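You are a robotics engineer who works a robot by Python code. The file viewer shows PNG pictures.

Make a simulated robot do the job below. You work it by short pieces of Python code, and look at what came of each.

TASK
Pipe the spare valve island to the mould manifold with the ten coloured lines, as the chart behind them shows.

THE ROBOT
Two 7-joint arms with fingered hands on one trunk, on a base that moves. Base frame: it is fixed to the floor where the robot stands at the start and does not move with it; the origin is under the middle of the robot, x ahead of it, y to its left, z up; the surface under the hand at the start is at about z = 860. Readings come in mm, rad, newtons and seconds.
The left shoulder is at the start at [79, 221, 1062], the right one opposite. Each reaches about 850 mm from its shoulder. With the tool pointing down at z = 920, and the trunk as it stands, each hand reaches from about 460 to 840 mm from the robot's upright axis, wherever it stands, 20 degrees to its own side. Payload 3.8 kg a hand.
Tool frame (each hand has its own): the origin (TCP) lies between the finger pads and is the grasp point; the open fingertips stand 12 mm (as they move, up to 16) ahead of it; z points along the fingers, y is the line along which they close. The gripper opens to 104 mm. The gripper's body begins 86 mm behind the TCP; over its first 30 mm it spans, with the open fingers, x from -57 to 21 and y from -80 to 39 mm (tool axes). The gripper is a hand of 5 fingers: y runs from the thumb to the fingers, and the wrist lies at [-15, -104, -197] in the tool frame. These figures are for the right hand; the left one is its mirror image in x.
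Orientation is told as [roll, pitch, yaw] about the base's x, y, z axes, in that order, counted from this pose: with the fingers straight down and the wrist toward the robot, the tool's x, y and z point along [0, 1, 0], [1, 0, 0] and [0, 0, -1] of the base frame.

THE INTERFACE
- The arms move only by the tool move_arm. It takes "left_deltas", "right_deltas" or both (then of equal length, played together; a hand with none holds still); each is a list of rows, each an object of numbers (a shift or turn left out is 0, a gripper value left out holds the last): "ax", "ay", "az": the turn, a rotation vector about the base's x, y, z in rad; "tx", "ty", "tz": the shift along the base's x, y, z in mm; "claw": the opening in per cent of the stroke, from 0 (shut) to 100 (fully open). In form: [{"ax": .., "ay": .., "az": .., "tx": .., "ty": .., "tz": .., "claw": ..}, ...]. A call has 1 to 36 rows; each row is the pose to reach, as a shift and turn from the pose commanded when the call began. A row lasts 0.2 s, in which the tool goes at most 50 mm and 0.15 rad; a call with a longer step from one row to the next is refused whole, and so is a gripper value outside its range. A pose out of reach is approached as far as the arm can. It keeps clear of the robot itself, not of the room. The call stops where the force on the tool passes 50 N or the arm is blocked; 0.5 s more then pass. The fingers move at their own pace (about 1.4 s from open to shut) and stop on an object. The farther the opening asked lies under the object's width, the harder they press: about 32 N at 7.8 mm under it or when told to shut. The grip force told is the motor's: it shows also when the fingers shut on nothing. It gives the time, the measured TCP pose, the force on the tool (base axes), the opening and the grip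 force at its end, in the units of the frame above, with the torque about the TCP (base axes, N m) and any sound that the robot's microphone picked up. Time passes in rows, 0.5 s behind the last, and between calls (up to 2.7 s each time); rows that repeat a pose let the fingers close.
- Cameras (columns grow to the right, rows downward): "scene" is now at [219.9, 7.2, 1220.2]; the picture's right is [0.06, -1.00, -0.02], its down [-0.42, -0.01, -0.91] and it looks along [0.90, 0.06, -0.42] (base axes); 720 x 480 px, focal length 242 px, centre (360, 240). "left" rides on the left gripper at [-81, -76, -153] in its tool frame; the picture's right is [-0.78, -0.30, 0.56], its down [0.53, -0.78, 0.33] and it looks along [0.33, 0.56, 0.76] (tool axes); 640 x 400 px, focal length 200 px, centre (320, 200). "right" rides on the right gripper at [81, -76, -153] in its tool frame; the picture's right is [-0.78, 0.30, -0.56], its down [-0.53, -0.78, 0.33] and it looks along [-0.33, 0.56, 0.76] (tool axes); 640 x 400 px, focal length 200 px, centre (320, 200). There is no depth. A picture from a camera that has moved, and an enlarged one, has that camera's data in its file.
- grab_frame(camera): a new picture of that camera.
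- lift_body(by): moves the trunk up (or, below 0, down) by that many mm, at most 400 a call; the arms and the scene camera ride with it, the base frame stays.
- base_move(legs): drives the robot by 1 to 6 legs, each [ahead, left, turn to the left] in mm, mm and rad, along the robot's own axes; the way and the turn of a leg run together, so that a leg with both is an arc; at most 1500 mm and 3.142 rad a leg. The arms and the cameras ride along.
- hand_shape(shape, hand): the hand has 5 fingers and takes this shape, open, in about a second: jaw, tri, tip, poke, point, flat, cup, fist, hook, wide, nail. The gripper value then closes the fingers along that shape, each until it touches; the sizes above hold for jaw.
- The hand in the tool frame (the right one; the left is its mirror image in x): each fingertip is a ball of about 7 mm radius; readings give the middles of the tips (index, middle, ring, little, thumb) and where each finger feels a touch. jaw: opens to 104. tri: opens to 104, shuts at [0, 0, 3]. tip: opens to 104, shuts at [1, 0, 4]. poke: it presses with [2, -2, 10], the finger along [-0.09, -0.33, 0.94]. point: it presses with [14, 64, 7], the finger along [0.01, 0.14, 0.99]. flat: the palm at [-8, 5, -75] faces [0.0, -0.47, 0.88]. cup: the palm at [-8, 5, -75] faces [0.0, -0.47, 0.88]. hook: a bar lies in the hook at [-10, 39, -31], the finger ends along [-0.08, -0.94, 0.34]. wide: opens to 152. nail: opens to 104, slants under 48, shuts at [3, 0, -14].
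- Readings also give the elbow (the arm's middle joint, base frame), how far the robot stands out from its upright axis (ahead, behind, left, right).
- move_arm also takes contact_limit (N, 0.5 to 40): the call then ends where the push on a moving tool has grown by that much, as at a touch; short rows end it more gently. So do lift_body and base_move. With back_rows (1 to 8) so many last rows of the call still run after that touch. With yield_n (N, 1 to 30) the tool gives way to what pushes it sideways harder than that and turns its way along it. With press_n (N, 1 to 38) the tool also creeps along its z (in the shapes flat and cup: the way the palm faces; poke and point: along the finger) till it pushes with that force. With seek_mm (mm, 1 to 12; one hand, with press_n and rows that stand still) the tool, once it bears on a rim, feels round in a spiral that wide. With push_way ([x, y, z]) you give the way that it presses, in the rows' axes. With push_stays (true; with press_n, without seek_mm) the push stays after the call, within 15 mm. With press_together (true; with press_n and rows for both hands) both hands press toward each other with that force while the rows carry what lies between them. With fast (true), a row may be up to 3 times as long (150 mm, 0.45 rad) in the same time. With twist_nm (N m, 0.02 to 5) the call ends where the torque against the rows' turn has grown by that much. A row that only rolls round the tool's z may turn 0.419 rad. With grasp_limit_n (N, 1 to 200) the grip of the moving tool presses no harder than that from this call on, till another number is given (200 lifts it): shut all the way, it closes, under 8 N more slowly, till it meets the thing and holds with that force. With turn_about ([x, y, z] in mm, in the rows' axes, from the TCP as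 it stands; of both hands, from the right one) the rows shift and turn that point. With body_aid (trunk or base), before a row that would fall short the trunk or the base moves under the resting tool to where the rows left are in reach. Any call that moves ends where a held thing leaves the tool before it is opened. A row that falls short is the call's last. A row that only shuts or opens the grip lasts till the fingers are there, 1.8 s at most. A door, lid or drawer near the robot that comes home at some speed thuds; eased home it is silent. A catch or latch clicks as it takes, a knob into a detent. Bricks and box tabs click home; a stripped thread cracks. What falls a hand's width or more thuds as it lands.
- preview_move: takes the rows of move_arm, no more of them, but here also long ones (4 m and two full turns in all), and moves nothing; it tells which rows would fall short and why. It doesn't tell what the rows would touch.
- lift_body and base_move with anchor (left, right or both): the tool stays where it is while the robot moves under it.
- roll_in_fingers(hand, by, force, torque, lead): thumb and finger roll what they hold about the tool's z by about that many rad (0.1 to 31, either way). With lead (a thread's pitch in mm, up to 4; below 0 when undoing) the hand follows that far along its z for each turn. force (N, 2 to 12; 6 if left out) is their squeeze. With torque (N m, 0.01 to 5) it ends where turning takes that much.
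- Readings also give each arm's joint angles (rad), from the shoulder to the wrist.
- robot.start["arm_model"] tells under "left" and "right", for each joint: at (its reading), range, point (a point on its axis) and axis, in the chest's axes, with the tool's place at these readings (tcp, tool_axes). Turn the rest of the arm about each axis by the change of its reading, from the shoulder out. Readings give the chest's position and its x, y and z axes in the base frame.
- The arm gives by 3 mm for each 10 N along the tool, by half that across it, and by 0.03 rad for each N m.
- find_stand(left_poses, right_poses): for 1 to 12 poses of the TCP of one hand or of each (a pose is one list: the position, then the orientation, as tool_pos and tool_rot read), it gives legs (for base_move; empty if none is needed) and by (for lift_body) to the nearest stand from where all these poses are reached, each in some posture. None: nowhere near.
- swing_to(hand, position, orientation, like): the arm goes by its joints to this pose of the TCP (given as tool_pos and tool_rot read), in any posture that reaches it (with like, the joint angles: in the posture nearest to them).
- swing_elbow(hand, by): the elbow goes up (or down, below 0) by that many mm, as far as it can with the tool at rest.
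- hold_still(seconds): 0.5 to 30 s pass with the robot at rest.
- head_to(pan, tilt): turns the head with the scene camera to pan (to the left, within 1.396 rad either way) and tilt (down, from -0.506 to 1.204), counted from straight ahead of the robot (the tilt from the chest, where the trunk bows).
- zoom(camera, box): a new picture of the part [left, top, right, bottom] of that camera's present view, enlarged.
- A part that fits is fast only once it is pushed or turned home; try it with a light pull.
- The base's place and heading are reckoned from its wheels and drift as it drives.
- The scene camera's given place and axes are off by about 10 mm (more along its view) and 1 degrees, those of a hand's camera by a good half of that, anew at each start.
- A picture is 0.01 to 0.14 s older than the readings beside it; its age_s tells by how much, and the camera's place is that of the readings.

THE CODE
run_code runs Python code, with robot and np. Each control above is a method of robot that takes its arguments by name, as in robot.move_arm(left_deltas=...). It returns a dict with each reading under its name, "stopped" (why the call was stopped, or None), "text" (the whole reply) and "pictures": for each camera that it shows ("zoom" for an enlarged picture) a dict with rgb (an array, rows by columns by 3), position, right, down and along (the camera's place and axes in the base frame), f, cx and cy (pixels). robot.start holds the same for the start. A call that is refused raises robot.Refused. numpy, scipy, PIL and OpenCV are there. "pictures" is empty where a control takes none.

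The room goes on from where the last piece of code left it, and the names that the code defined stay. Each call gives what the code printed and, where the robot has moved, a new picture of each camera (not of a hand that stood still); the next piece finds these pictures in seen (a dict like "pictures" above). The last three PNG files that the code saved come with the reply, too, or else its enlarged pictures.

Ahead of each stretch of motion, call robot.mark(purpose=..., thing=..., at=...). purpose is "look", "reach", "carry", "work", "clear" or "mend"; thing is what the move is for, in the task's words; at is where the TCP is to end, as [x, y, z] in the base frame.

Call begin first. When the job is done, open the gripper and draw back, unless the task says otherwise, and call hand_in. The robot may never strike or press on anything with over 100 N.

Request:
begin()

```text
The code runs in /workdir/runs/start0.
time: 0.0
left_tool_pos: [544.6, 266.4, 1216.8]
left_tool_rot: [0.001, 0.0, 0.0]
left_wrist_force: [0.5, -0.2, 0.3]
left_moment: [0.01, 0.0, 0.01]
left_grip_width: 103.7
left_gripper_force: 0.0
left_shape: jaw
left_fingertips: [[-5.8, 57.1, 2.9], [10.6, 58.5, 3.9], [28.1, 60.1, -0.2], [42.4, 57.6, -19.1], [0.2, -58.6, 2.2]]
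left_joint angles: [2.087, 0.731, -0.803, 1.422, 1.187, -2.011, 0.496]
left_elbow: [295.9, 401.7, 1146.3]
right_tool_pos: [459.9, -186.1, 1242.6]
right_tool_rot: [-0.001, 0.0, 0.0]
right_wrist_force: [0.4, 0.4, 0.6]
right_moment: [-0.05, -0.04, 0.0]
right_grip_width: 103.4
right_gripper_force: 0.1
right_shape: jaw
right_fingertips: [[5.8, 57.6, 3.7], [-11.1, 58.8, 3.5], [-27.7, 59.0, 0.3], [-42.7, 56.3, -19.3], [-0.6, -59.3, 1.2]]
right_joint angles: [2.386, 0.768, -1.08, 1.632, -1.602, 2.011, -2.297]
right_elbow: [262.5, -405.8, 1196.7]
trunk travel left (down, up): [-150.0, 306.0]
robot x, y, heading: [3.1, -2.1, 0.003]
stands out: [622.0, 316.0, 478.0, 483.0]
chest position: [39.4, 0.7, 1071.1]
chest axes: [[0.97, 0.0, -0.243], [0.0, 1.0, 0.0], [0.243, 0.0, 0.97]]
head pan, tilt: [0.066, 0.188]
at 0 s; pictures: scene, right, left
```

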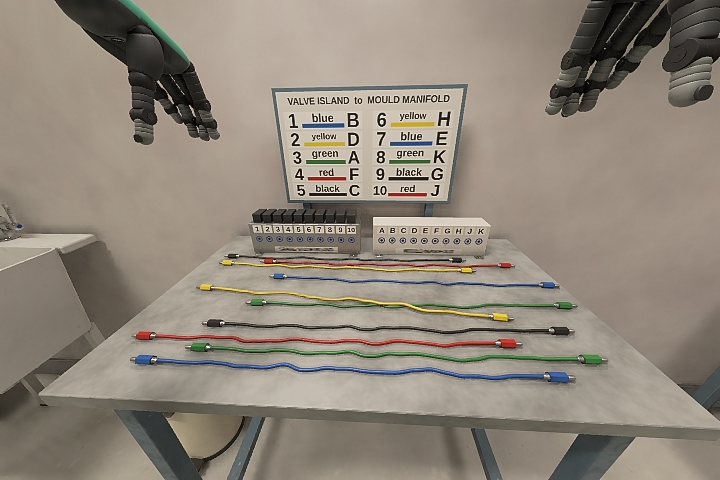

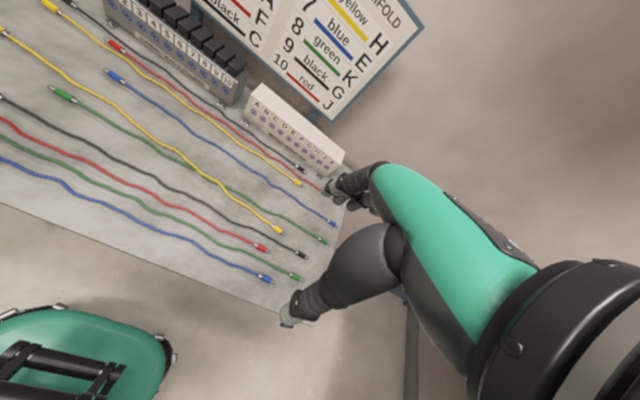

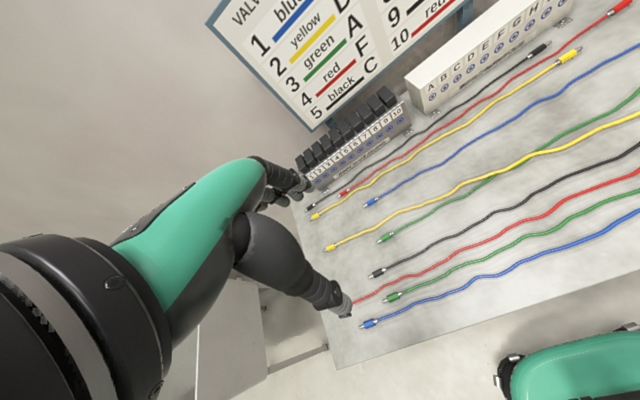

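```python
from PIL import Image
print(robot.start.keys())
for k,v in robot.start['pictures'].items():
    print(k,{a:(b if a!='rgb' else b.shape) for a,b in v.items()})
print(robot.start['arm_model'])
r=robot.zoom(camera='scene',box=[260,75,480,215]); Image.fromarray(r['pictures']['zoom']['rgb']).save('a.png')
r=robot.zoom(camera='scene',box=[240,195,370,280]); Image.fromarray(r['pictures']['zoom']['rgb']).save('b.png')
r=robot.zoom(camera='scene',box=[365,195,495,280]); Image.fromarray(r['pictures']['zoom']['rgb']).save('c.png')
print({a:(b if a!='rgb' else b.shape) for a,b in r['pictures']['zoom'].items()})
```

```text
dict_keys(['stopped', 'text', 'time', 'left_tool_pos', 'left_tool_rot', 'left_wrist_force', 'left_moment', 'left_grip_width', 'left_gripper_force', 'left_shape', 'left_fingertips', 'left_joint angles', 'left_elbow', 'right_tool_pos', 'right_tool_rot', 'right_wrist_force', 'right_moment', 'right_grip_width', 'right_gripper_force', 'right_shape', 'right_fingertips', 'right_joint angles', 'right_elbow', 'trunk travel left (down, up)', 'robot x, y, heading', 'stands out', 'chest position', 'chest axes', 'head pan, tilt', 'pictures', 'arm_model'])
scene {'position': array([ 219.9,    7.2, 1220.2]), 'right': array([ 0.064 , -0.9978, -0.016 ]), 'down': array([-0.4207, -0.0124, -0.9071]), 'along': array([ 0.9049,  0.0648, -0.4206]), 'f': 241.5, 'cx': 360.0, 'cy': 240.0, 'age_s': 0.088, 'rgb': (480, 720, 3)}
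right {'position': array([ 385.8, -105.4, 1395.5]), 'right': array([ 0.2969, -0.7755,  0.5571]), 'down': array([-0.7767, -0.5355, -0.3316]), 'along': array([ 0.5555, -0.3343, -0.7614]), 'f': 200.0, 'cx': 320.0, 'cy': 200.0, 'age_s': 0.075, 'rgb': (400, 640, 3)}
left {'position': array([ 468.9,  184.5, 1370.7]), 'right': array([-0.2981, -0.776 , -0.5558]), 'down': array([-0.7767,  0.5356, -0.3313]), 'along': array([ 0.5549,  0.333 , -0.7624]), 'f': 200.0, 'cx': 320.0, 'cy': 200.0, 'age_s': 0.078, 'rgb': (400, 640, 3)}
{'left': {'at': [2.08654, 0.73059, -0.8025, 1.42244, 1.1863, -2.0101, 0.49655], 'range': [[-1.15192, 2.96706], [-0.40143, 2.56563], [-2.56563, 2.56563], [0.03491, 2.51327], [-2.86234, 2.86234], [-2.00713, 2.00713], [-3.00197, 3.00197]], 'point': [[39.6, 152.1, 0.2], [39.6, 221.1, 0.2], [96.4, 279.5, 32.4], [231.0, 400.1, 132.4], [267.4, 376.7, 232.5], [305.2, 280.6, 430.2], [347.9, 280.6, 395.6]], 'axis': [[0.0, -1.0, 0.0], [-0.4935, 0.0, 0.8698], [-0.6478, -0.6673, -0.3676], [0.7581, -0.5176, -0.3967], [-0.1694, 0.4311, -0.8863], [-0.2993, -0.8793, -0.3705], [-0.7778, 0.0, 0.6285]], 'slides': [False, False, False, False, False, False, False], 'tcp': [454.4, 265.6, 264.2], 'tool_axes': [[-0.0001, 1.0, -0.0001], [0.97, 0.0001, 0.243], [0.243, 0.0, -0.97]]}, 'right': {'at': [2.38621, 0.76725, -1.08123, 1.63276, -1.60186, 2.00992, -2.2965], 'range': [[-1.15192, 2.96706], [-0.40143, 2.56563], [-2.56563, 2.56563], [0.03491, 2.51327], [-2.86234, 2.86234], [-2.00713, 2.00713], [-3.00197, 3.00197]], 'point': [[39.6, -152.1, 0.2], [39.6, -221.1, 0.2], [82.8, -281.9, 46.1], [186.0, -405.0, 176.0], [205.6, -353.3, 269.9], [216.0, -202.3, 433.8], [258.8, -202.3, 399.2]], 'axis': [[0.0, -1.0, 0.0], [0.7282, 0.0, -0.6854], [0.4933, -0.6942, 0.5241], [-0.8664, -0.3385, 0.3671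], [0.0467, 0.677, 0.7345], [-0.47, 0.6638, -0.5818], [0.7779, 0.0001, -0.6284]], 'slides': [False, False, False, False, False, False, False], 'tcp': [365.3, -187.3, 267.8], 'tool_axes': [[0.0, 1.0, 0.0001], [0.97, 0.0, 0.2431], [0.2431, 0.0001, -0.97]]}}
{'position': array([ 219.9,    7.2, 1220.2]), 'right': array([ 0.064 , -0.9978, -0.016 ]), 'down': array([-0.4207, -0.0124, -0.9071]), 'along': array([ 0.9049,  0.0648, -0.4206]), 'f': 1337.7, 'cx': -27.7, 'cy': 253.8, 'age_s': 0.088, 'rgb': (480, 720, 3)}
at 0 s; pictures: a.png, b.png, c.png
```

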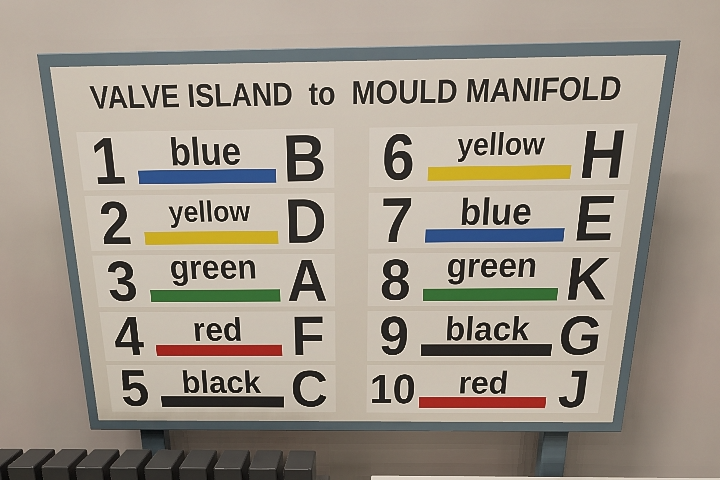

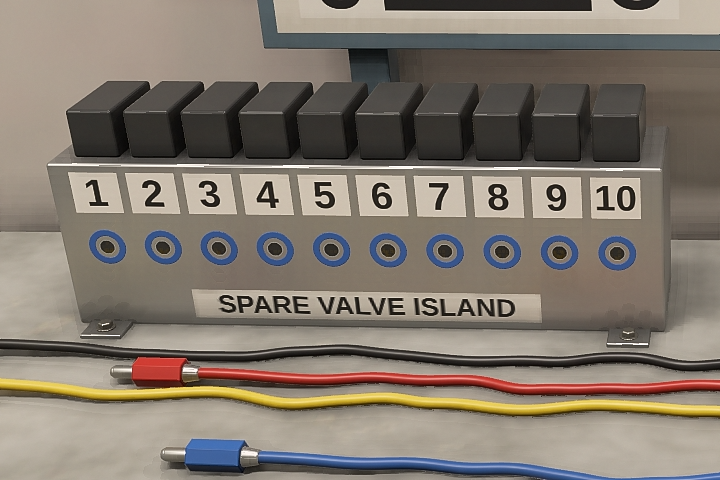

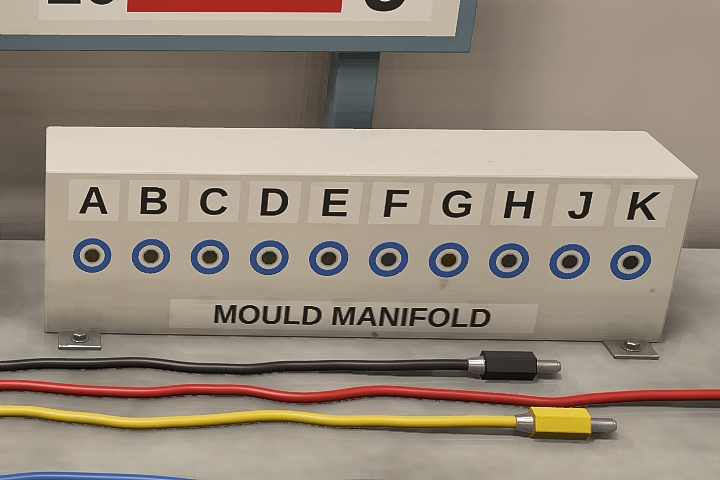

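```python
r=robot.zoom(camera='scene',box=[110,235,320,375]); Image.fromarray(r['pictures']['zoom']['rgb']).save('a.png')
r=robot.zoom(camera='scene',box=[420,245,630,390]); Image.fromarray(r['pictures']['zoom']['rgb']).save('b.png')
r=robot.zoom(camera='scene',box=[115,315,235,395]); Image.fromarray(r['pictures']['zoom']['rgb']).save('c.png')
```

```text
at 0 s; pictures: a.png, b.png, c.png
```

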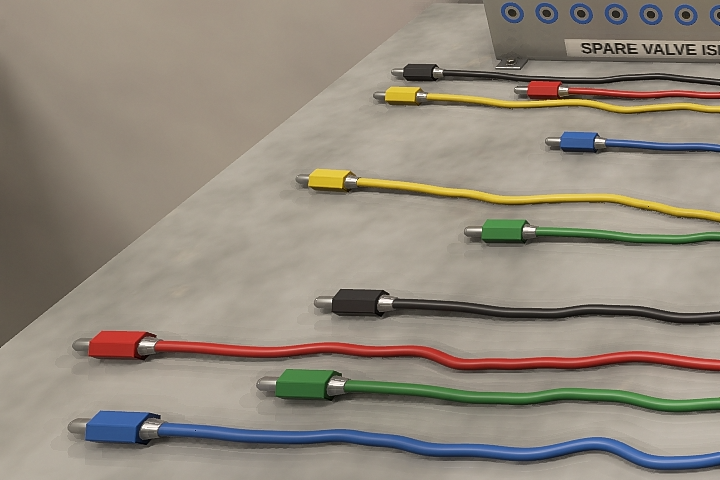

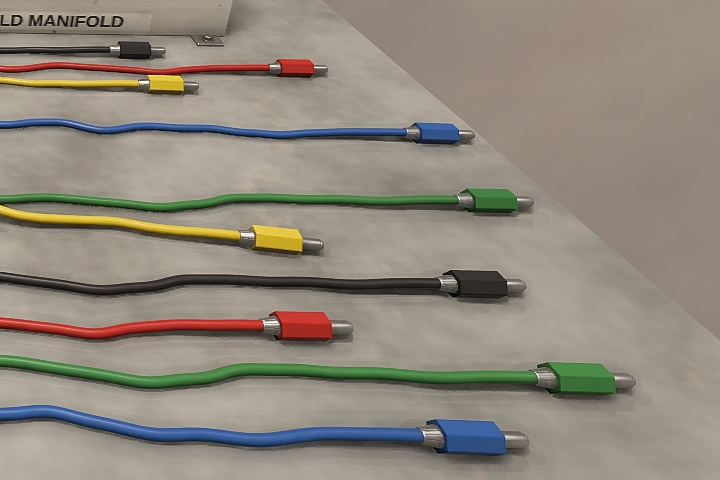

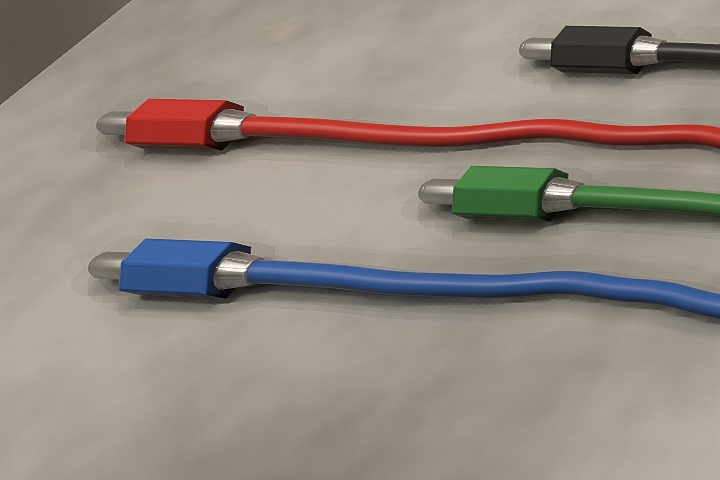

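```python
import cv2, pickle
from scipy.spatial.transform import Rotation as Rot
def Z(cam,box,name=None):
    r=robot.zoom(camera=cam,box=[float(b) for b in box]); p=r['pictures']['zoom']
    if name: Image.fromarray(p['rgb']).save(name)
    return p
def ray(p,u,v):
    d=np.array(p['along'])+np.array(p['right'])*(u-p['cx'])/p['f']+np.array(p['down'])*(v-p['cy'])/p['f']
    return np.array(p['position'],float),d/np.linalg.norm(d)
def onz(p,u,v,z):
    o,d=ray(p,u,v); return o+d*(z-o[2])/d[2]
def proj(p,X):
    d=np.asarray(X,float)-p['position']; w=d@p['along']
    return np.stack([p['cx']+p['f']*(d@p['right'])/w,p['cy']+p['f']*(d@p['down'])/w],-1)
def tri(rays):
    A=np.zeros((3,3));b=np.zeros(3)
    for o,d in rays:
        M=np.eye(3)-np.outer(d,d);A+=M;b+=M@o
    X=np.linalg.solve(A,b)
    return X,[round(float(np.linalg.norm(np.cross(X-o,d))),1) for o,d in rays]
np.set_printoptions(precision=1,suppress=True,linewidth=160)
zl1=Z('left',[290,90,450,230],'a.png')
zl2=Z('left',[400,0,600,125],'b.png')
zr1=Z('right',[220,80,380,220],'c.png')
for p in (zl1,zl2,zr1): print(p['rgb'].shape,p['f'],p['cx'],p['cy'])
```

```text
(400, 640, 3) 571.3 177.1 314.3
(400, 640, 3) 639.8 -256.0 640.0
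(400, 640, 3) 571.3 377.1 342.9
at 0 s; pictures: a.png, b.png, c.png
```

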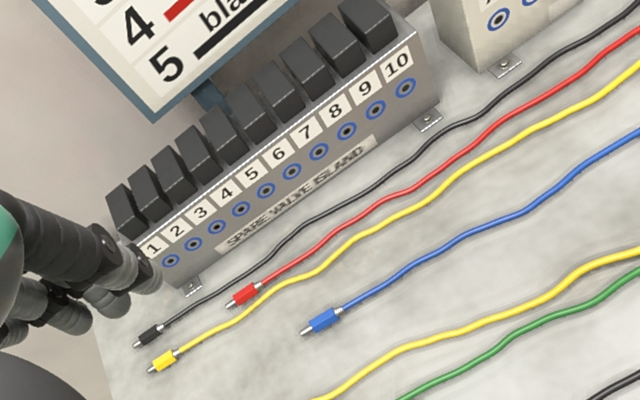

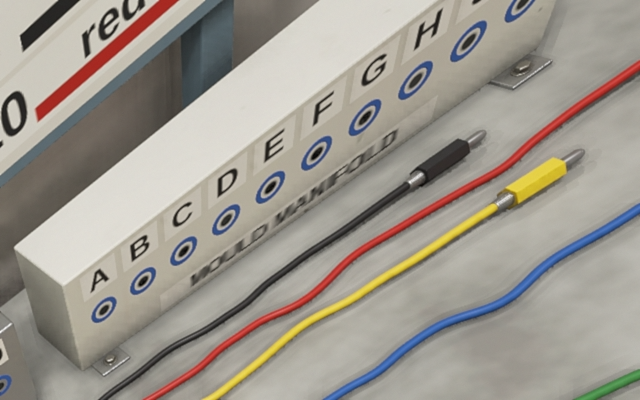

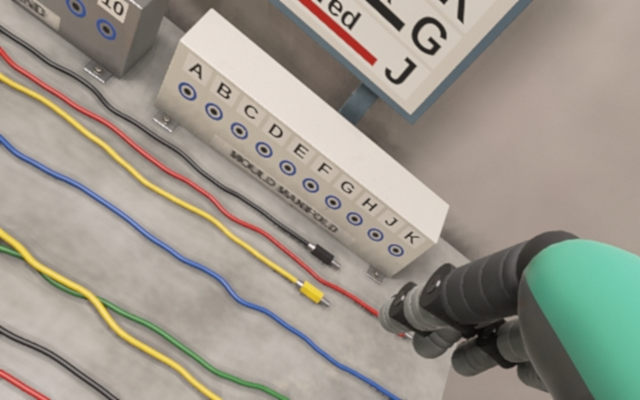

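```python
def rings(p,minA=40):
    im=p['rgb'].astype(float)
    m=((im[...,2]-im[...,0])>35)&(im[...,2]>im[...,1]+15)
    m=m.astype(np.uint8)
    cs,h=cv2.findContours(m,cv2.RETR_CCOMP,cv2.CHAIN_APPROX_NONE)
    out=[]
    for i,c in enumerate(cs):
        if h[0][i][3]!=-1 or h[0][i][2]==-1 or len(c)<12: continue
        e=cv2.fitEllipse(c); A=cv2.contourArea(c)
        if A<minA: continue
        if abs(A/(np.pi*e[1][0]*e[1][1]/4)-1)>0.08: continue
        out.append((e[0][0]+.5,e[0][1]+.5,e[1][0],e[1][1],e[2]))
    return sorted(out)
zs1=Z('scene',[245,195,365,275]); zs2=Z('scene',[370,195,490,275])
zl1=Z('left',[310,100,420,195],'a.png'); zl2=Z('left',[420,0,580,110])
zr1=Z('right',[245,100,345,185],'b.png'); zr2=Z('right',[100,0,250,100],'c.png')
for n in 'zs1 zs2 zl1 zl2 zr1 zr2'.split():
    print(n); print(np.array(rings(eval(n))))
```

```text
zs1
[[ 86.6 262.   32.7  40.8 123.4]
 [146.8 262.9  33.1  40.8 121.1]
 [207.3 263.7  33.5  40.4 119.6]
 [268.  264.5  34.1  40.6 120. ]
 [329.1 265.2  34.2  40.2 115.9]
 [390.4 266.   34.5  39.9 115.3]
 [452.1 266.8  35.   39.9 111.4]
 [514.  267.6  35.3  39.7 110.4]
 [576.2 268.4  35.6  39.6 106.8]
 [638.7 269.2  35.7  39.7 100.3]]
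zs2
[[ 69.9 271.5  35.9  39.5  87.6]
 [133.5 272.3  35.8  39.9  82.1]
 [197.4 273.2  35.7  40.3  78.9]
 [261.6 274.   35.5  40.6  76.3]
 [326.1 274.8  35.6  41.2  73.1]
 [390.9 275.6  35.4  41.6  69.1]
 [456.  276.5  35.1  42.1  68.1]
 [521.4 277.3  35.   42.6  68.2]
 [587.2 278.2  34.8  43.1  66.2]
 [653.2 279.   34.8  43.6  64.5]]
zl1
[[120.8 342.2  17.1  26.7  68.2]
 [154.1 317.7  17.7  27.2  65.2]
 [188.6 292.3  18.1  27.7  63.5]
 [224.4 265.9  18.8  28.4  60.2]
 [261.4 238.7  19.2  29.2  56.6]
 [299.7 210.5  19.5  30.5  54. ]
 [339.3 181.3  20.1  31.4  51.6]
 [380.3 151.2  20.2  32.8  49.4]
 [422.9 119.8  20.6  34.2  48.3]
 [467.2  87.2  20.7  36.   45.8]]
zl2
[[ 74.5 351.8  17.5  34.9  42. ]
 [118.8 319.3  17.4  37.3  42. ]
 [165.2 285.2  17.6  39.3  40.8]
 [213.4 249.6  17.8  41.8  40.3]
 [263.6 212.7  17.8  44.7  40.4]
 [316.1 174.   18.   47.3  40.2]
 [371.  133.6  18.1  50.5  40.1]
 [428.6  91.1  18.3  54.   40.1]
 [488.9  46.7  18.4  57.4  40.1]]
zr1
[[125.5  56.5  21.   34.  136.1]
 [169.   89.6  20.6  32.7 134.8]
 [251.4 152.5  19.9  29.9 129.3]
 [290.5 182.3  19.6  28.8 126.3]
 [328.5 211.4  19.3  28.1 123.6]
 [365.  239.1  18.8  27.2 120.6]
 [400.6 266.3  18.2  26.2 117.6]
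 [435.1 292.6  17.4  25.9 113.6]
 [468.5 318.1  17.   25.3 110.8]]
zr2
[[ 70.1  18.2  20.5  51.9 140.1]
 [128.1  61.6  19.9  54.1 142. ]
 [184.5 104.5  20.   50.7 142.3]
 [238.6 146.   19.9  47.8 142.1]
 [290.4 185.4  19.5  45.6 142.1]
 [340.4 223.5  19.5  42.6 142.1]
 [388.1 259.9  19.3  40.  141.5]
 [434.  295.   19.3  37.9 140.9]
 [478.1 328.6  19.   36.  140.6]
 [520.7 361.1  19.   34.3 140.2]]
at 0 s; pictures: a.png, b.png, c.png
```

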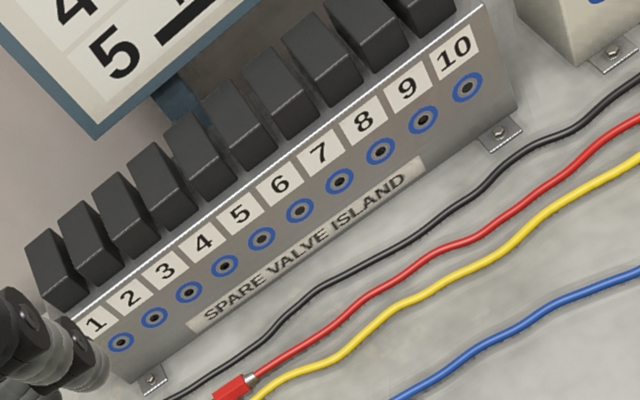

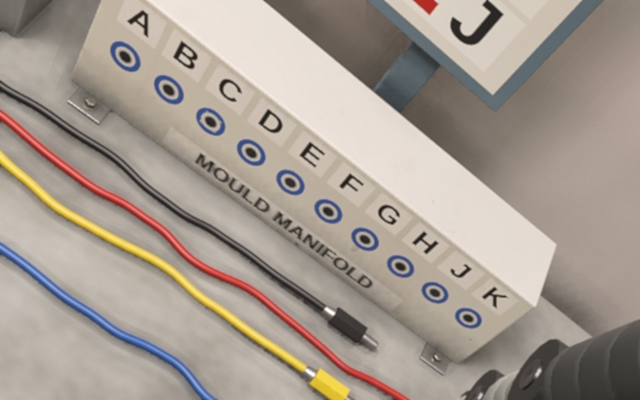

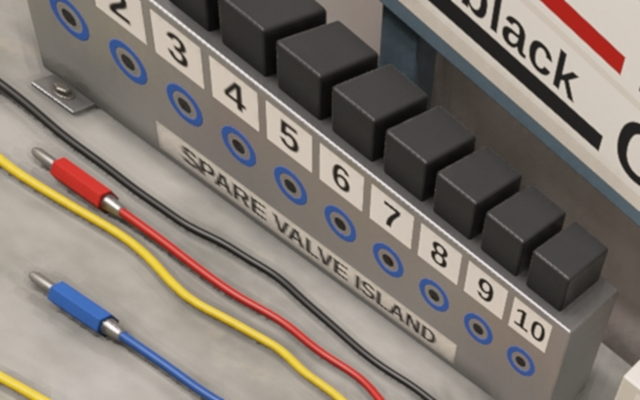

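```python
names=[str(i) for i in range(1,11)]+list('ABCDEFGHJK')
obs={n:[] for n in names}
def addobs(p,cam,ns):
    for n,r in zip(ns,rings(p)): obs[n].append((cam,p,r[0],r[1]))
addobs(zs1,'scene',names[:10]);addobs(zs2,'scene',names[10:]);addobs(zl1,'left',names[:10]);addobs(zl2,'left',names[10:19])
addobs(zr1,'right',list('ABDEFGHJK'));addobs(zr2,'right',names[:10])
for n in names:
    print(n,*tri([ray(p,u,v) for c,p,u,v in obs[n]]))
S0=robot.start['pictures']
for nm,(u,v) in dict(bl=(143,359),br=(557,377),gl=(199,347),gr=(591,359),kl=(232,256),kr=(456,260),c1=(40,395),c2=(720,428)).items():
    print(nm,onz(S0['scene'],u,v,866))
```

```text
1 [860.4 361.5 920.7] [4.4, 3.9, 2.7]
2 [860.6 330.5 920.6] [4.4, 3.7, 2.4]
3 [861.1 299.4 920.3] [4.3, 3.6, 2.2]
4 [861.5 268.2 920. ] [4.1, 3.5, 2.2]
5 [861.8 237.  919.8] [4.0, 3.3, 2.1]
6 [862.2 205.8 919.5] [3.8, 3.2, 2.0]
7 [862.7 174.6 919.2] [3.7, 3.1, 2.0]
8 [863.1 143.4 918.9] [3.6, 3.1, 1.9]
9 [863.5 112.2 918.6] [3.4, 3.0, 1.9]
10 [863.9  80.9 918.3] [3.2, 2.9, 1.9]
A [865.3  -9.1 917.4] [2.9, 2.8, 2.1]
B [865.8 -40.4 917.1] [2.8, 2.8, 2.2]
C [864.6 -70.2 918.9] [2.4, 2.4]
D [ 866.6 -103.2  916.5] [2.8, 2.7, 2.5]
E [ 867.  -134.5  916.3] [2.9, 2.8, 2.7]
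F [ 867.5 -166.   916. ] [3.0, 2.8, 3.0]
G [ 867.8 -197.4  915.8] [3.0, 2.9, 3.2]
H [ 868.3 -228.9  915.5] [3.2, 2.9, 3.5]
J [ 868.8 -260.5  915.2] [3.4, 2.9, 3.8]
K [ 865.3 -291.2  919.1] [3.4, 3.4]
bl [485.6 403.8 866. ]
br [ 488.3 -275.3  866. ]
gl [514.8 323.3 866. ]
gr [ 524.3 -352.2  866. ]
kl [852.3 451.9 866. ]
kr [ 851.6 -227.6  866. ]
c1 [418.4 504.8 866. ]
c2 [ 427.  -433.7  866. ]
at 0 s; pictures: none, as the robot has not moved
```

```python
pa=Z('scene',[535,360,583,392],'a.png'); pb=Z('left',[350,305,398,335],'b.png'); pc=Z('scene',[440,250,488,282],'c.png')
for p in (pa,pb,pc): print(p['f'],p['cx'],p['cy'])
```

```text
3623.0 -2625.0 -1800.0
2666.0 -400.0 -1400.0
3623.0 -1200.0 -150.0
at 0 s; pictures: a.png, b.png, c.png
```

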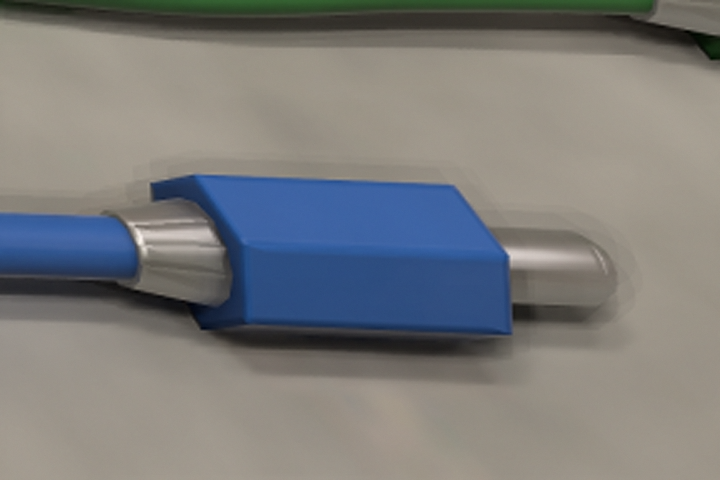

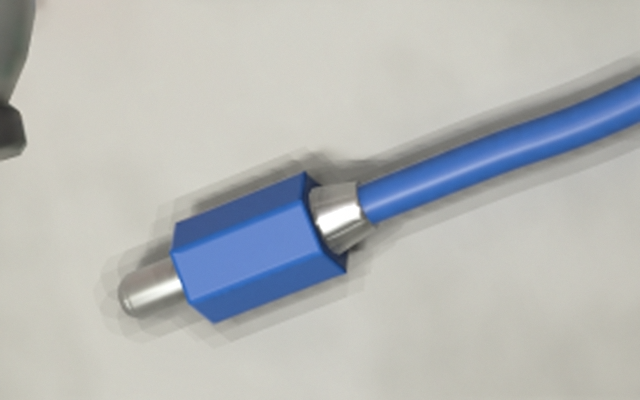

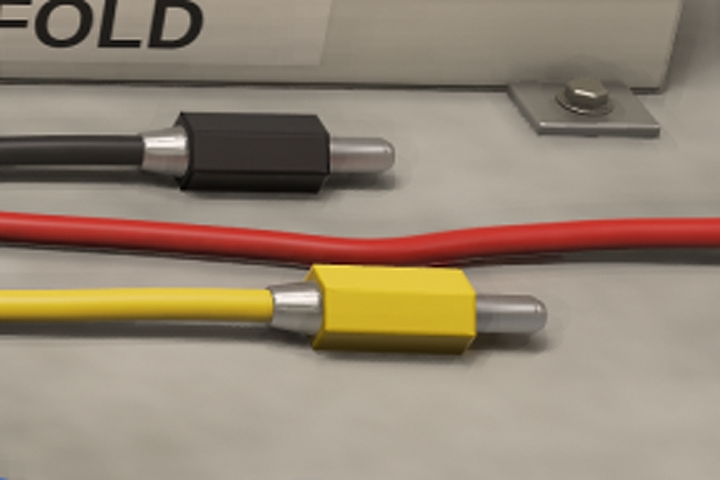

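```python
plug_px={ 'k1L':(232,256),'r1L':(268,261),'y1L':(227,263),'b1L':(279,276),'y2L':(206,287),'g1L':(257,302),'k2L':(215,323),'r2L':(145,335),'g2L':(199,347),'b2L':(143,359),
 'k1R':(456,260),'r1R':(505,265),'y1R':(466,270),'b1R':(547,285),'y2R':(500,317),'g1R':(564,305),'k2R':(560,330),'r2R':(508,343),'g2R':(591,359),'b2R':(557,377)}
P0={k:onz(S0['scene'],*v,864) for k,v in plug_px.items()}
def crop(cam,X,half,pic=None):
    pic=pic or S0[cam]
    u,v=proj(pic,X); H,W=pic['rgb'].shape[:2]
    hw=half; hh=half*H/W
    if not(0<u<W and 0<v<H): return None
    u=min(max(u,hw),W-hw); v=min(max(v,hh),H-hh)
    return Z(cam,[u-hw,v-hh,u+hw,v+hh])
C={}
for k,X in P0.items():
    for cam in ('scene','left','right'):
        C[k,cam]=crop(cam,X,36 if cam=='scene' else 32)
for cam,fn in (('scene','a.png'),('left','b.png'),('right','c.png')):
    tiles=[]
    for k in P0:
        p=C[k,cam]
        t=np.zeros((200,300,3),np.uint8) if p is None else cv2.resize(p['rgb'],(300,200),interpolation=cv2.INTER_AREA)
        t=np.ascontiguousarray(t); cv2.putText(t,k,(3,15),0,0.5,(255,255,255),1); tiles.append(t)
    Image.fromarray(np.vstack([np.hstack(tiles[i*5:i*5+5]) for i in range(4)])).save(fn)
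for k,X in P0.items(): print(k,X)
```

```text
k1L [855.9 454.4 864. ]
r1L [829.2 327.6 864. ]
y1L [813.1 445.6 864. ]
b1L [751.  264.5 864. ]
y2L [694.6 431.2 864. ]
g1L [643.8 275.6 864. ]
k2L [575.7 332.3 864. ]
r2L [538.4 449.8 864. ]
g2L [516.4 325.1 864. ]
b2L [487.1 406.  864. ]
k1R [ 855.2 -229.   864. ]
r1R [ 831.4 -356.8  864. ]
y1R [ 800.5 -239.8  864. ]
b1R [ 738.3 -413.   864. ]
y2R [ 620.1 -249.2  864. ]
g1R [ 664.  -403.2  864. ]
k2R [ 589.6 -346.3  864. ]
r2R [ 553.2 -233.4  864. ]
g2R [ 526.  -354.2  864. ]
b2R [ 489.8 -276.9  864. ]
at 0 s; pictures: a.png, b.png, c.png
```

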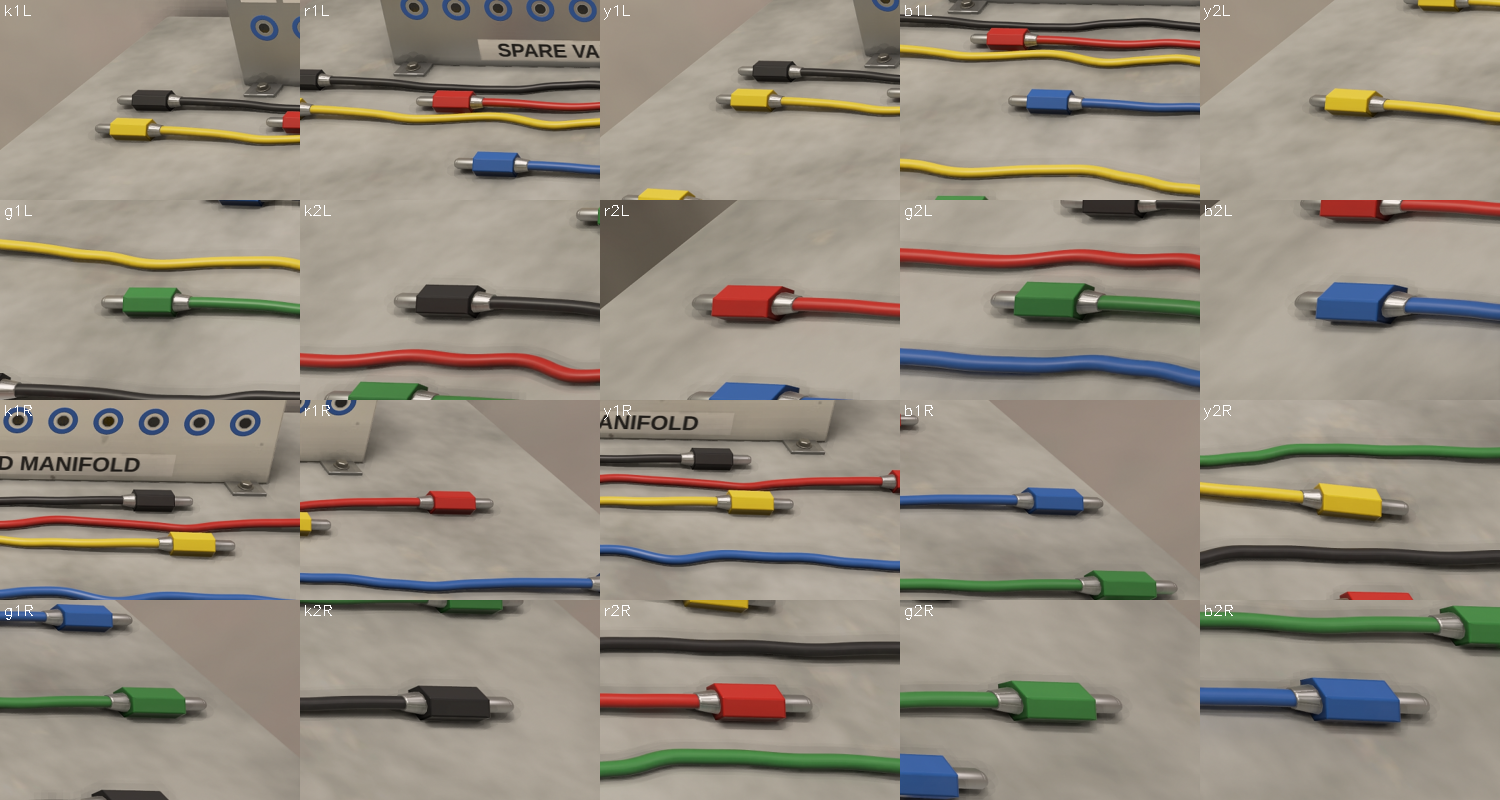

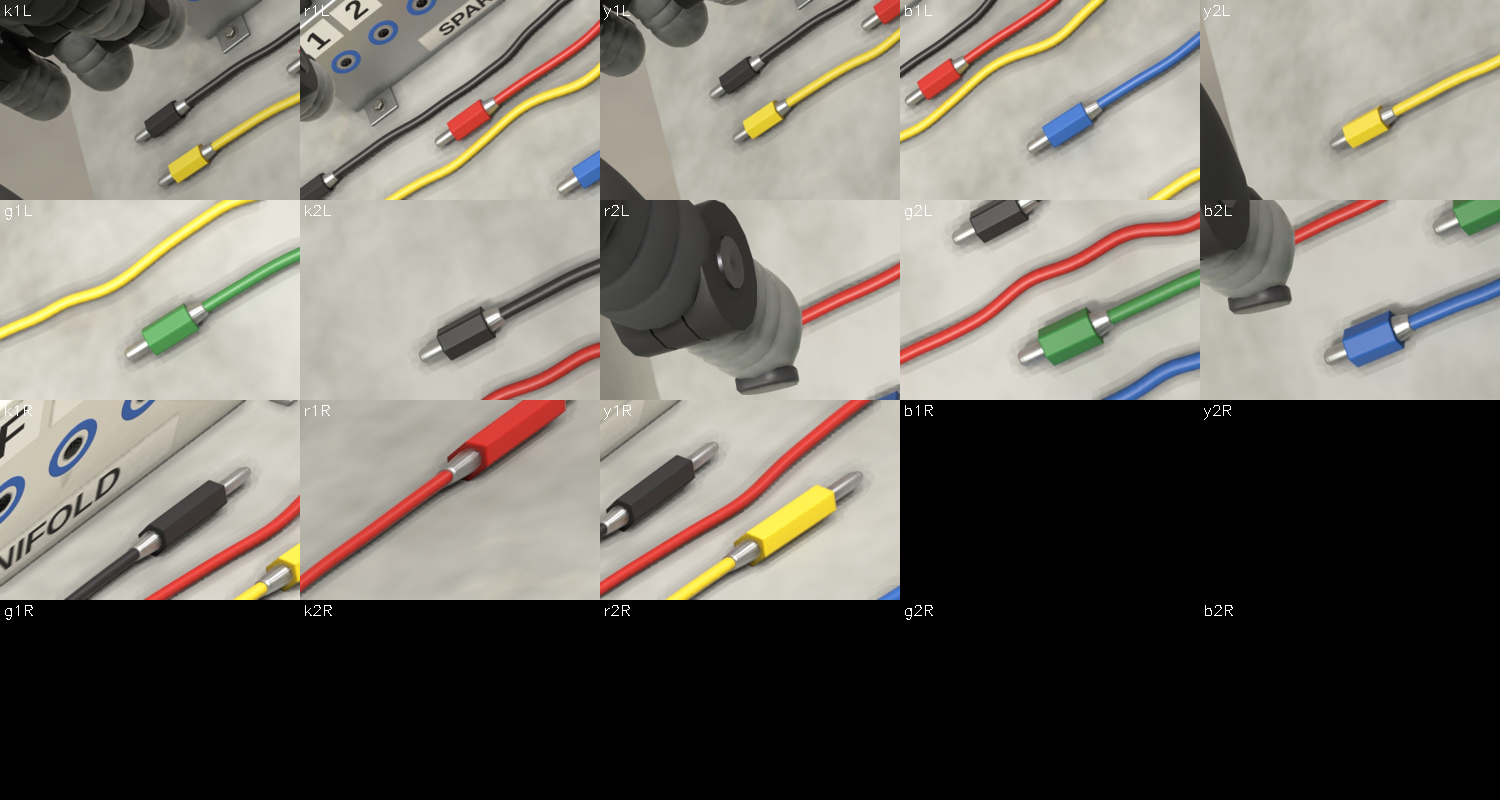

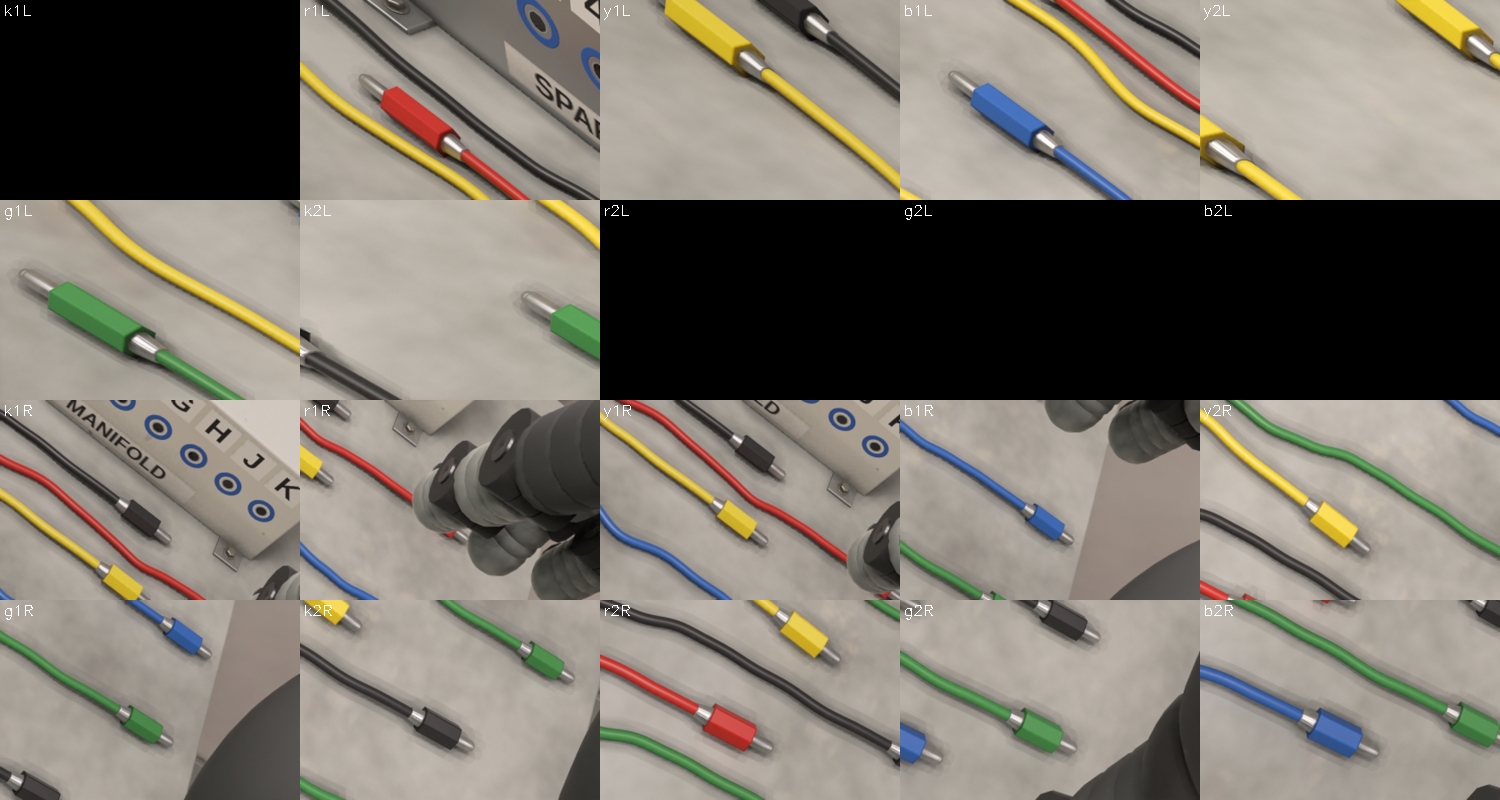

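```python
from scipy.optimize import least_squares
def cmask(rgb,c):
    hsv=cv2.cvtColor(cv2.GaussianBlur(rgb,(0,0),1.0),cv2.COLOR_RGB2HSV).astype(int);H,S,V=hsv[...,0],hsv[...,1],hsv[...,2]
    if c=='r': m=((H<8)|(H>170))&(S>125)
    if c=='y': m=(H>18)&(H<35)&(S>125)
    if c=='g': m=(H>45)&(H<85)&(S>70)
    if c=='b': m=(H>98)&(H<125)&(S>80)
    if c=='k': m=(V<100)&(S<70)
    return m.astype(np.uint8)
def hexhull(p,c,uv,ko=None):
    m=cmask(p['rgb'],c)
    if ko: m=cv2.morphologyEx(m,cv2.MORPH_OPEN,cv2.getStructuringElement(cv2.MORPH_ELLIPSE,(ko,ko)))
    n,lab,st,ce=cv2.connectedComponentsWithStats(m)
    best=None
    for i in range(1,n):
        if st[i,4]<300: continue
        pts=np.argwhere(lab==i)[:,::-1]+.5
        h=cv2.convexHull(pts.astype(np.float32))[:,0]
        if st[i,4]/cv2.contourArea(h)<0.7: continue
        x,y,w,hh=st[i,:4]
        if x==0 or y==0 or x+w==m.shape[1] or y+hh==m.shape[0]: continue
        d=np.linalg.norm(ce[i]-uv)
        if best is None or d<best[0]: best=(d,h)
    return None if best is None or best[0]>150 else best[1]
HU={}
for (k,cam),p in C.items():
    if p is None: continue
    if (k,cam) in [('r2L','left'),('r1R','right'),('r1R','left'),('y1L','right'),('y2L','right'),('k2L','right')]: continue
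    h=hexhull(p,k[0],proj(p,P0[k]),ko=9 if k[0]=='k' else 3)
    if h is not None: HU[k,cam]=h
    else: print('none',k,cam)
tiles=[]
for (k,cam),h in HU.items():
    im=C[k,cam]['rgb'].copy(); cv2.polylines(im,[h.astype(np.int32)],True,(255,0,255),2)
    c=h.mean(0).astype(int); im=cv2.copyMakeBorder(im,200,200,200,200,0)[c[1]+100:c[1]+300,c[0]+50:c[0]+350]
    t=np.ascontiguousarray(cv2.resize(im,(210,140))); cv2.putText(t,k+cam,(3,15),0,0.5,(255,255,255),1); tiles.append(t)
while len(tiles)%7: tiles.append(tiles[0]*0)
Image.fromarray(np.vstack([np.hstack(tiles[i*7:i*7+7]) for i in range(len(tiles)//7)])).save('a.png')
```

```text
none k1L left
none k1R left
at 0 s; pictures: a.png
```

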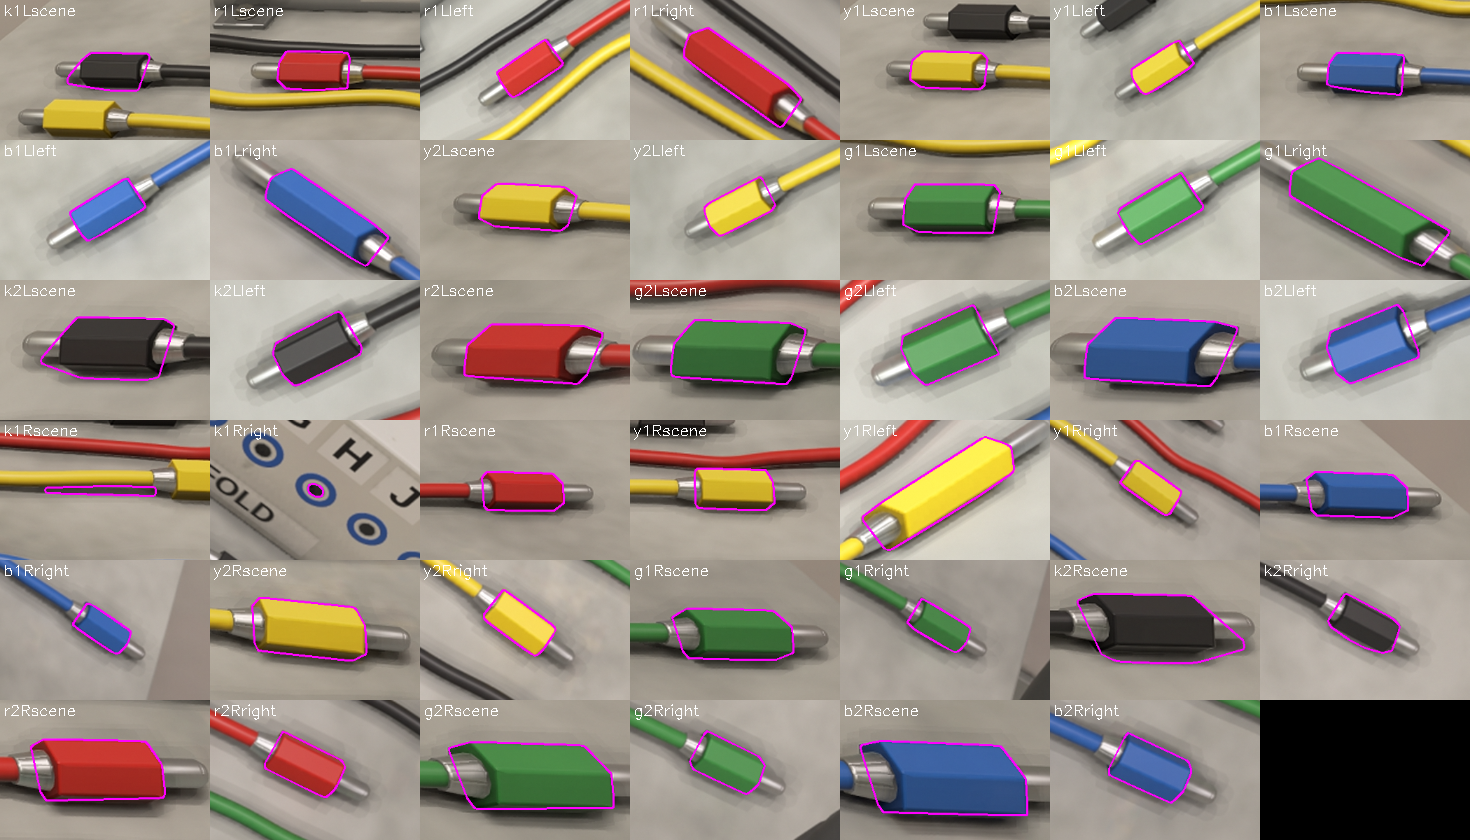

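```python
def cmask(rgb,c,vk=62):
    hsv=cv2.cvtColor(cv2.GaussianBlur(rgb,(0,0),1.0),cv2.COLOR_RGB2HSV).astype(int);H,S,V=hsv[...,0],hsv[...,1],hsv[...,2]
    if c=='r': m=((H<8)|(H>170))&(S>125)
    if c=='y': m=(H>18)&(H<35)&(S>125)
    if c=='g': m=(H>45)&(H<85)&(S>70)
    if c=='b': m=(H>98)&(H<125)&(S>80)
    if c=='k': m=(V<vk)
    return m.astype(np.uint8)
for key in [k for k in HU if k[0][0]=='k']: del HU[key]
CE={'scene':np.zeros(6),'left':np.zeros(6),'right':np.zeros(6)}
def cor(p,cam,e=None):
    e=CE[cam] if e is None else e
    R=np.stack([p['right'],p['down'],p['along']],1); U,_,Vt=np.linalg.svd(R); R=U@Vt
    q=dict(p); q['position']=np.array(p['position'])+R@e[:3]; R2=R@Rot.from_rotvec(e[3:]).as_matrix()
    q['right'],q['down'],q['along']=R2.T
    return q
def hexpts(c,R,L,ac):
    a=np.arange(6)*np.pi/3
    P=np.array([[s*L/2,ac/2*np.cos(t),ac/2*np.sin(t)] for s in(-1,1) for t in a])
    return c+P@R.T
DIRS=np.stack([np.cos(np.arange(16)*np.pi/8),np.sin(np.arange(16)*np.pi/8)])
keys=[k for k in P0 if k[0]!='k']
def unpack(x):
    e={c:x[6*i:6*i+6]*np.array([1,1,1,.001,.001,.001]) for i,c in enumerate(('scene','left','right'))}
    zp,pitch,zt,L,ac=x[18:23]; b=x[23:29].reshape(2,3); pl=x[29:].reshape(-1,3)
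    ports={}
    for j in range(2):
        for i in range(10):
            s=(4.5-i)*pitch; ports[names[10*j+i]]=np.array([b[j,0]-s*np.sin(b[j,2]),b[j,1]+s*np.cos(b[j,2]),zp])
    return e,ports,zt,L,ac,pl
def res(x):
    e,ports,zt,L,ac,pl=unpack(x); r=[]
    for n in names:
        for cam,p,u,v in obs[n]:
            r+=list((proj(cor(p,cam,e[cam]),ports[n])-[u,v])/p['f']*240/0.05)
    for (k,cam),h in HU.items():
        i=keys.index(k); p=C[k,cam]
        uv=proj(cor(p,cam,e[cam]),hexpts(np.array([pl[i,0],pl[i,1],zt]),Rot.from_euler('z',pl[i,2]).as_matrix(),L,ac))
        r+=list(((uv@DIRS).max(0)-(h@DIRS).max(0))/p['f']*240/0.3)
    r+=list(x[0:3]/[6,6,10])+list(x[3:6]/12)+list(x[6:9]/3.5)+list(x[9:12]/7)+list(x[12:15]/3.5)+list(x[15:18]/7)
    return np.array(r)
x0=np.r_[np.zeros(18),918,31,866,26,15,862,220,0,867,-150,0,np.array([[P0[k][0],P0[k][1],np.pi/2*(1 if k[2]=='L' else -1)] for k in keys]).ravel()]
sol=least_squares(res,x0,loss='soft_l1'); x=sol.x
e,ports,zt,L,ac,pl=unpack(x)
cov=np.linalg.inv(sol.jac.T@sol.jac); sd=np.sqrt(np.diag(cov))
np.set_printoptions(precision=2)
print(x[:18].reshape(3,6),'\n',sd[:18].reshape(3,6)); print(x[18:29],'\n',sd[18:29]); print(np.sqrt(np.mean(sol.fun**2)))
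for k,q in zip(keys,pl): print(k,q[:2],np.degrees(q[2]).round(1))
for n in names: print(n,ports[n])
```

```text
[[-3.59 -4.34 -9.9  -6.37  5.79 -2.66]
 [ 0.43  2.87 -0.4  11.94  3.43 -5.34]
 [ 1.8  -0.69  3.66  4.53  0.92  2.15]] 
 [[2.98 4.28 3.68 1.18 5.02 2.35]
 [3.23 3.32 3.02 3.54 2.24 4.25]
 [3.54 2.97 3.12 3.39 2.15 4.25]]
[ 919.23   31.49  876.67   24.88   14.8   865.98  220.43    0.01  868.29 -153.55    0.01] 
 [7.54 0.5  8.16 0.42 0.26 7.82 4.69 0.01 7.89 4.87 0.01]
0.6586514637988332
r1L [802.13 313.58] 90.7
y1L [788.03 428.87] 89.6
b1L [727.15 255.99] 88.7
y2L [671.66 415.44] 87.1
g1L [623.83 266.95] 91.8
r2L [521.31 436.02] 91.8
g2L [501.26 315.95] 90.7
b2L [472.15 391.15] 90.4
r1R [ 806.2  -350.46] -90.5
y1R [ 775.88 -235.05] -91.5
b1R [ 717.84 -408.04] -90.6
y2R [ 601.77 -243.81] -96.3
g1R [ 644.53 -396.35] -89.4
r2R [ 536.55 -227.72] -88.8
g2R [ 510.5 -348. ] -89.6
b2R [ 475.48 -272.97] -90.0
1 [865.13 362.14 919.23]
2 [865.32 330.65 919.23]
3 [865.51 299.16 919.23]
4 [865.7  267.67 919.23]
5 [865.89 236.18 919.23]
6 [866.08 204.69 919.23]
7 [866.27 173.2  919.23]
8 [866.45 141.71 919.23]
9 [866.64 110.22 919.23]
10 [866.83  78.73 919.23]
A [867.44 -11.85 919.23]
B [867.63 -43.34 919.23]
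C [867.82 -74.83 919.23]
D [ 868.01 -106.32  919.23]
E [ 868.19 -137.81  919.23]
F [ 868.38 -169.29  919.23]
G [ 868.57 -200.78  919.23]
H [ 868.76 -232.27  919.23]
J [ 868.94 -263.76  919.23]
K [ 869.13 -295.25  919.23]
at 0 s; pictures: none, as the robot has not moved
```

```python
for c in CE: CE[c]=e[c].copy()
for k in ['k1L','k1R','k2L','k2R']:
    p=C[k,'scene']; h=hexhull(p,'k',proj(p,P0[k]),ko=7); M=cv2.moments(h); 
    print(k,onz(cor(p,'scene'),M['m10']/M['m00'],M['m01']/M['m00'],zt)); P0[k+'f']=onz(cor(p,'scene'),M['m10']/M['m00'],M['m01']/M['m00'],zt)
PL={k:np.array([q[0],q[1],zt,q[2]]) for k,q in zip(keys,pl)}
for k in ['k1L','k1R','k2L','k2R']: PL[k]=np.r_[P0.pop(k+'f'),np.pi/2*(1 if k[2]=='L' else -1)]
AM=robot.start['arm_model']
R0=np.array([[0,1,0],[1,0,0],[0,0,-1.]]).T
def rpy2R(r): return Rot.from_euler('xyz',r).as_matrix()@R0
def R2rpy(R): return Rot.from_matrix(R@R0.T).as_euler('xyz')
def fk(h,q,ch):
    m=AM[h]; R=np.eye(3); t=np.zeros(3); pts=[]
    for i in range(7):
        a=np.array(m['axis'][i]);a=a/np.linalg.norm(a); p=np.array(m['point'][i]); pts.append(R@p+t)
        Ri=Rot.from_rotvec(a*(q[i]-m['at'][i])).as_matrix()
        t=R@(p-Ri@p)+t; R=R@Ri
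    cp,cR=ch
    return cp+cR@(R@np.array(m['tcp'])+t), cR@R@np.array(m['tool_axes']).T, [cp+cR@p for p in pts]
def chest(r): return np.array(r['chest position']),np.array(r['chest axes']).T
ch0=chest(robot.start)
def ik(h,P,R,q0,ch,w=0.02):
    rg=np.array(AM[h]['range']); q0=np.clip(q0,rg[:,0]+1e-3,rg[:,1]-1e-3)
    def f(q):
        p,Rr,_=fk(h,q,ch); return np.r_[p-P,200*Rot.from_matrix(Rr@R.T).as_rotvec(),w*(q-q0)]
    s=least_squares(f,q0,bounds=(rg[:,0],rg[:,1]),max_nfev=80)
    return s.x,np.linalg.norm(s.fun[:6])
def grasp_R(h,yaw,th,lean=0.):
    # yaw: heading of the stem; th: slant of the fingers toward the stem; lean: roll about the stem toward the thumb side
    s=np.array([np.cos(yaw),np.sin(yaw),0]); up=np.array([0,0,1.]); l=np.cross(up,s)
    y=l if h=='right' else -l
    y,up=y*np.cos(lean)+up*np.sin(lean),up*np.cos(lean)-y*np.sin(lean)
    z=s*np.sin(th)-up*np.cos(th)
    return np.stack([np.cross(y,z),y,z],1)
print(fk('right',robot.start['right_joint angles'],ch0)[:2])
th=np.radians(48)
for h,k,pt in (('right','k1R','C'),('right','b2R','K'),('left','k1L','1'),('left','b2L','10')):
    for dx in (0,80,160):
        ch=(ch0[0]+[dx,0,0],ch0[1])
        q,er=ik(h,PL[k][:3],grasp_R(h,PL[k][3],th),np.array(robot.start[h+'_joint angles']),ch)
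        q2,er2=ik(h,ports[pt]-[14,0,0],grasp_R(h,0,th),q,ch)
        print(h,k,dx,q,round(er,1),fk(h,q,ch)[2][3].round(),'|',pt,q2,round(er2,1),fk(h,q2,ch)[2][3].round())
```

```text
k1L [777.63 405.83 876.67]
k1R [ 827.83 -225.73  876.67]
Traceback (most recent call last):
  File "code10", line 5, in <module>
    print(k,onz(cor(p,'scene'),M['m10']/M['m00'],M['m01']/M['m00'],zt)); P0[k+'f']=onz(cor(p,'scene'),M['m10']/M['m00'],M['m01']/M['m00'],zt)
                               ~~~~~~~~^~~~~~~~~
ZeroDivisionError: float division by zero
at 0 s; pictures: none, as the robot has not moved
```

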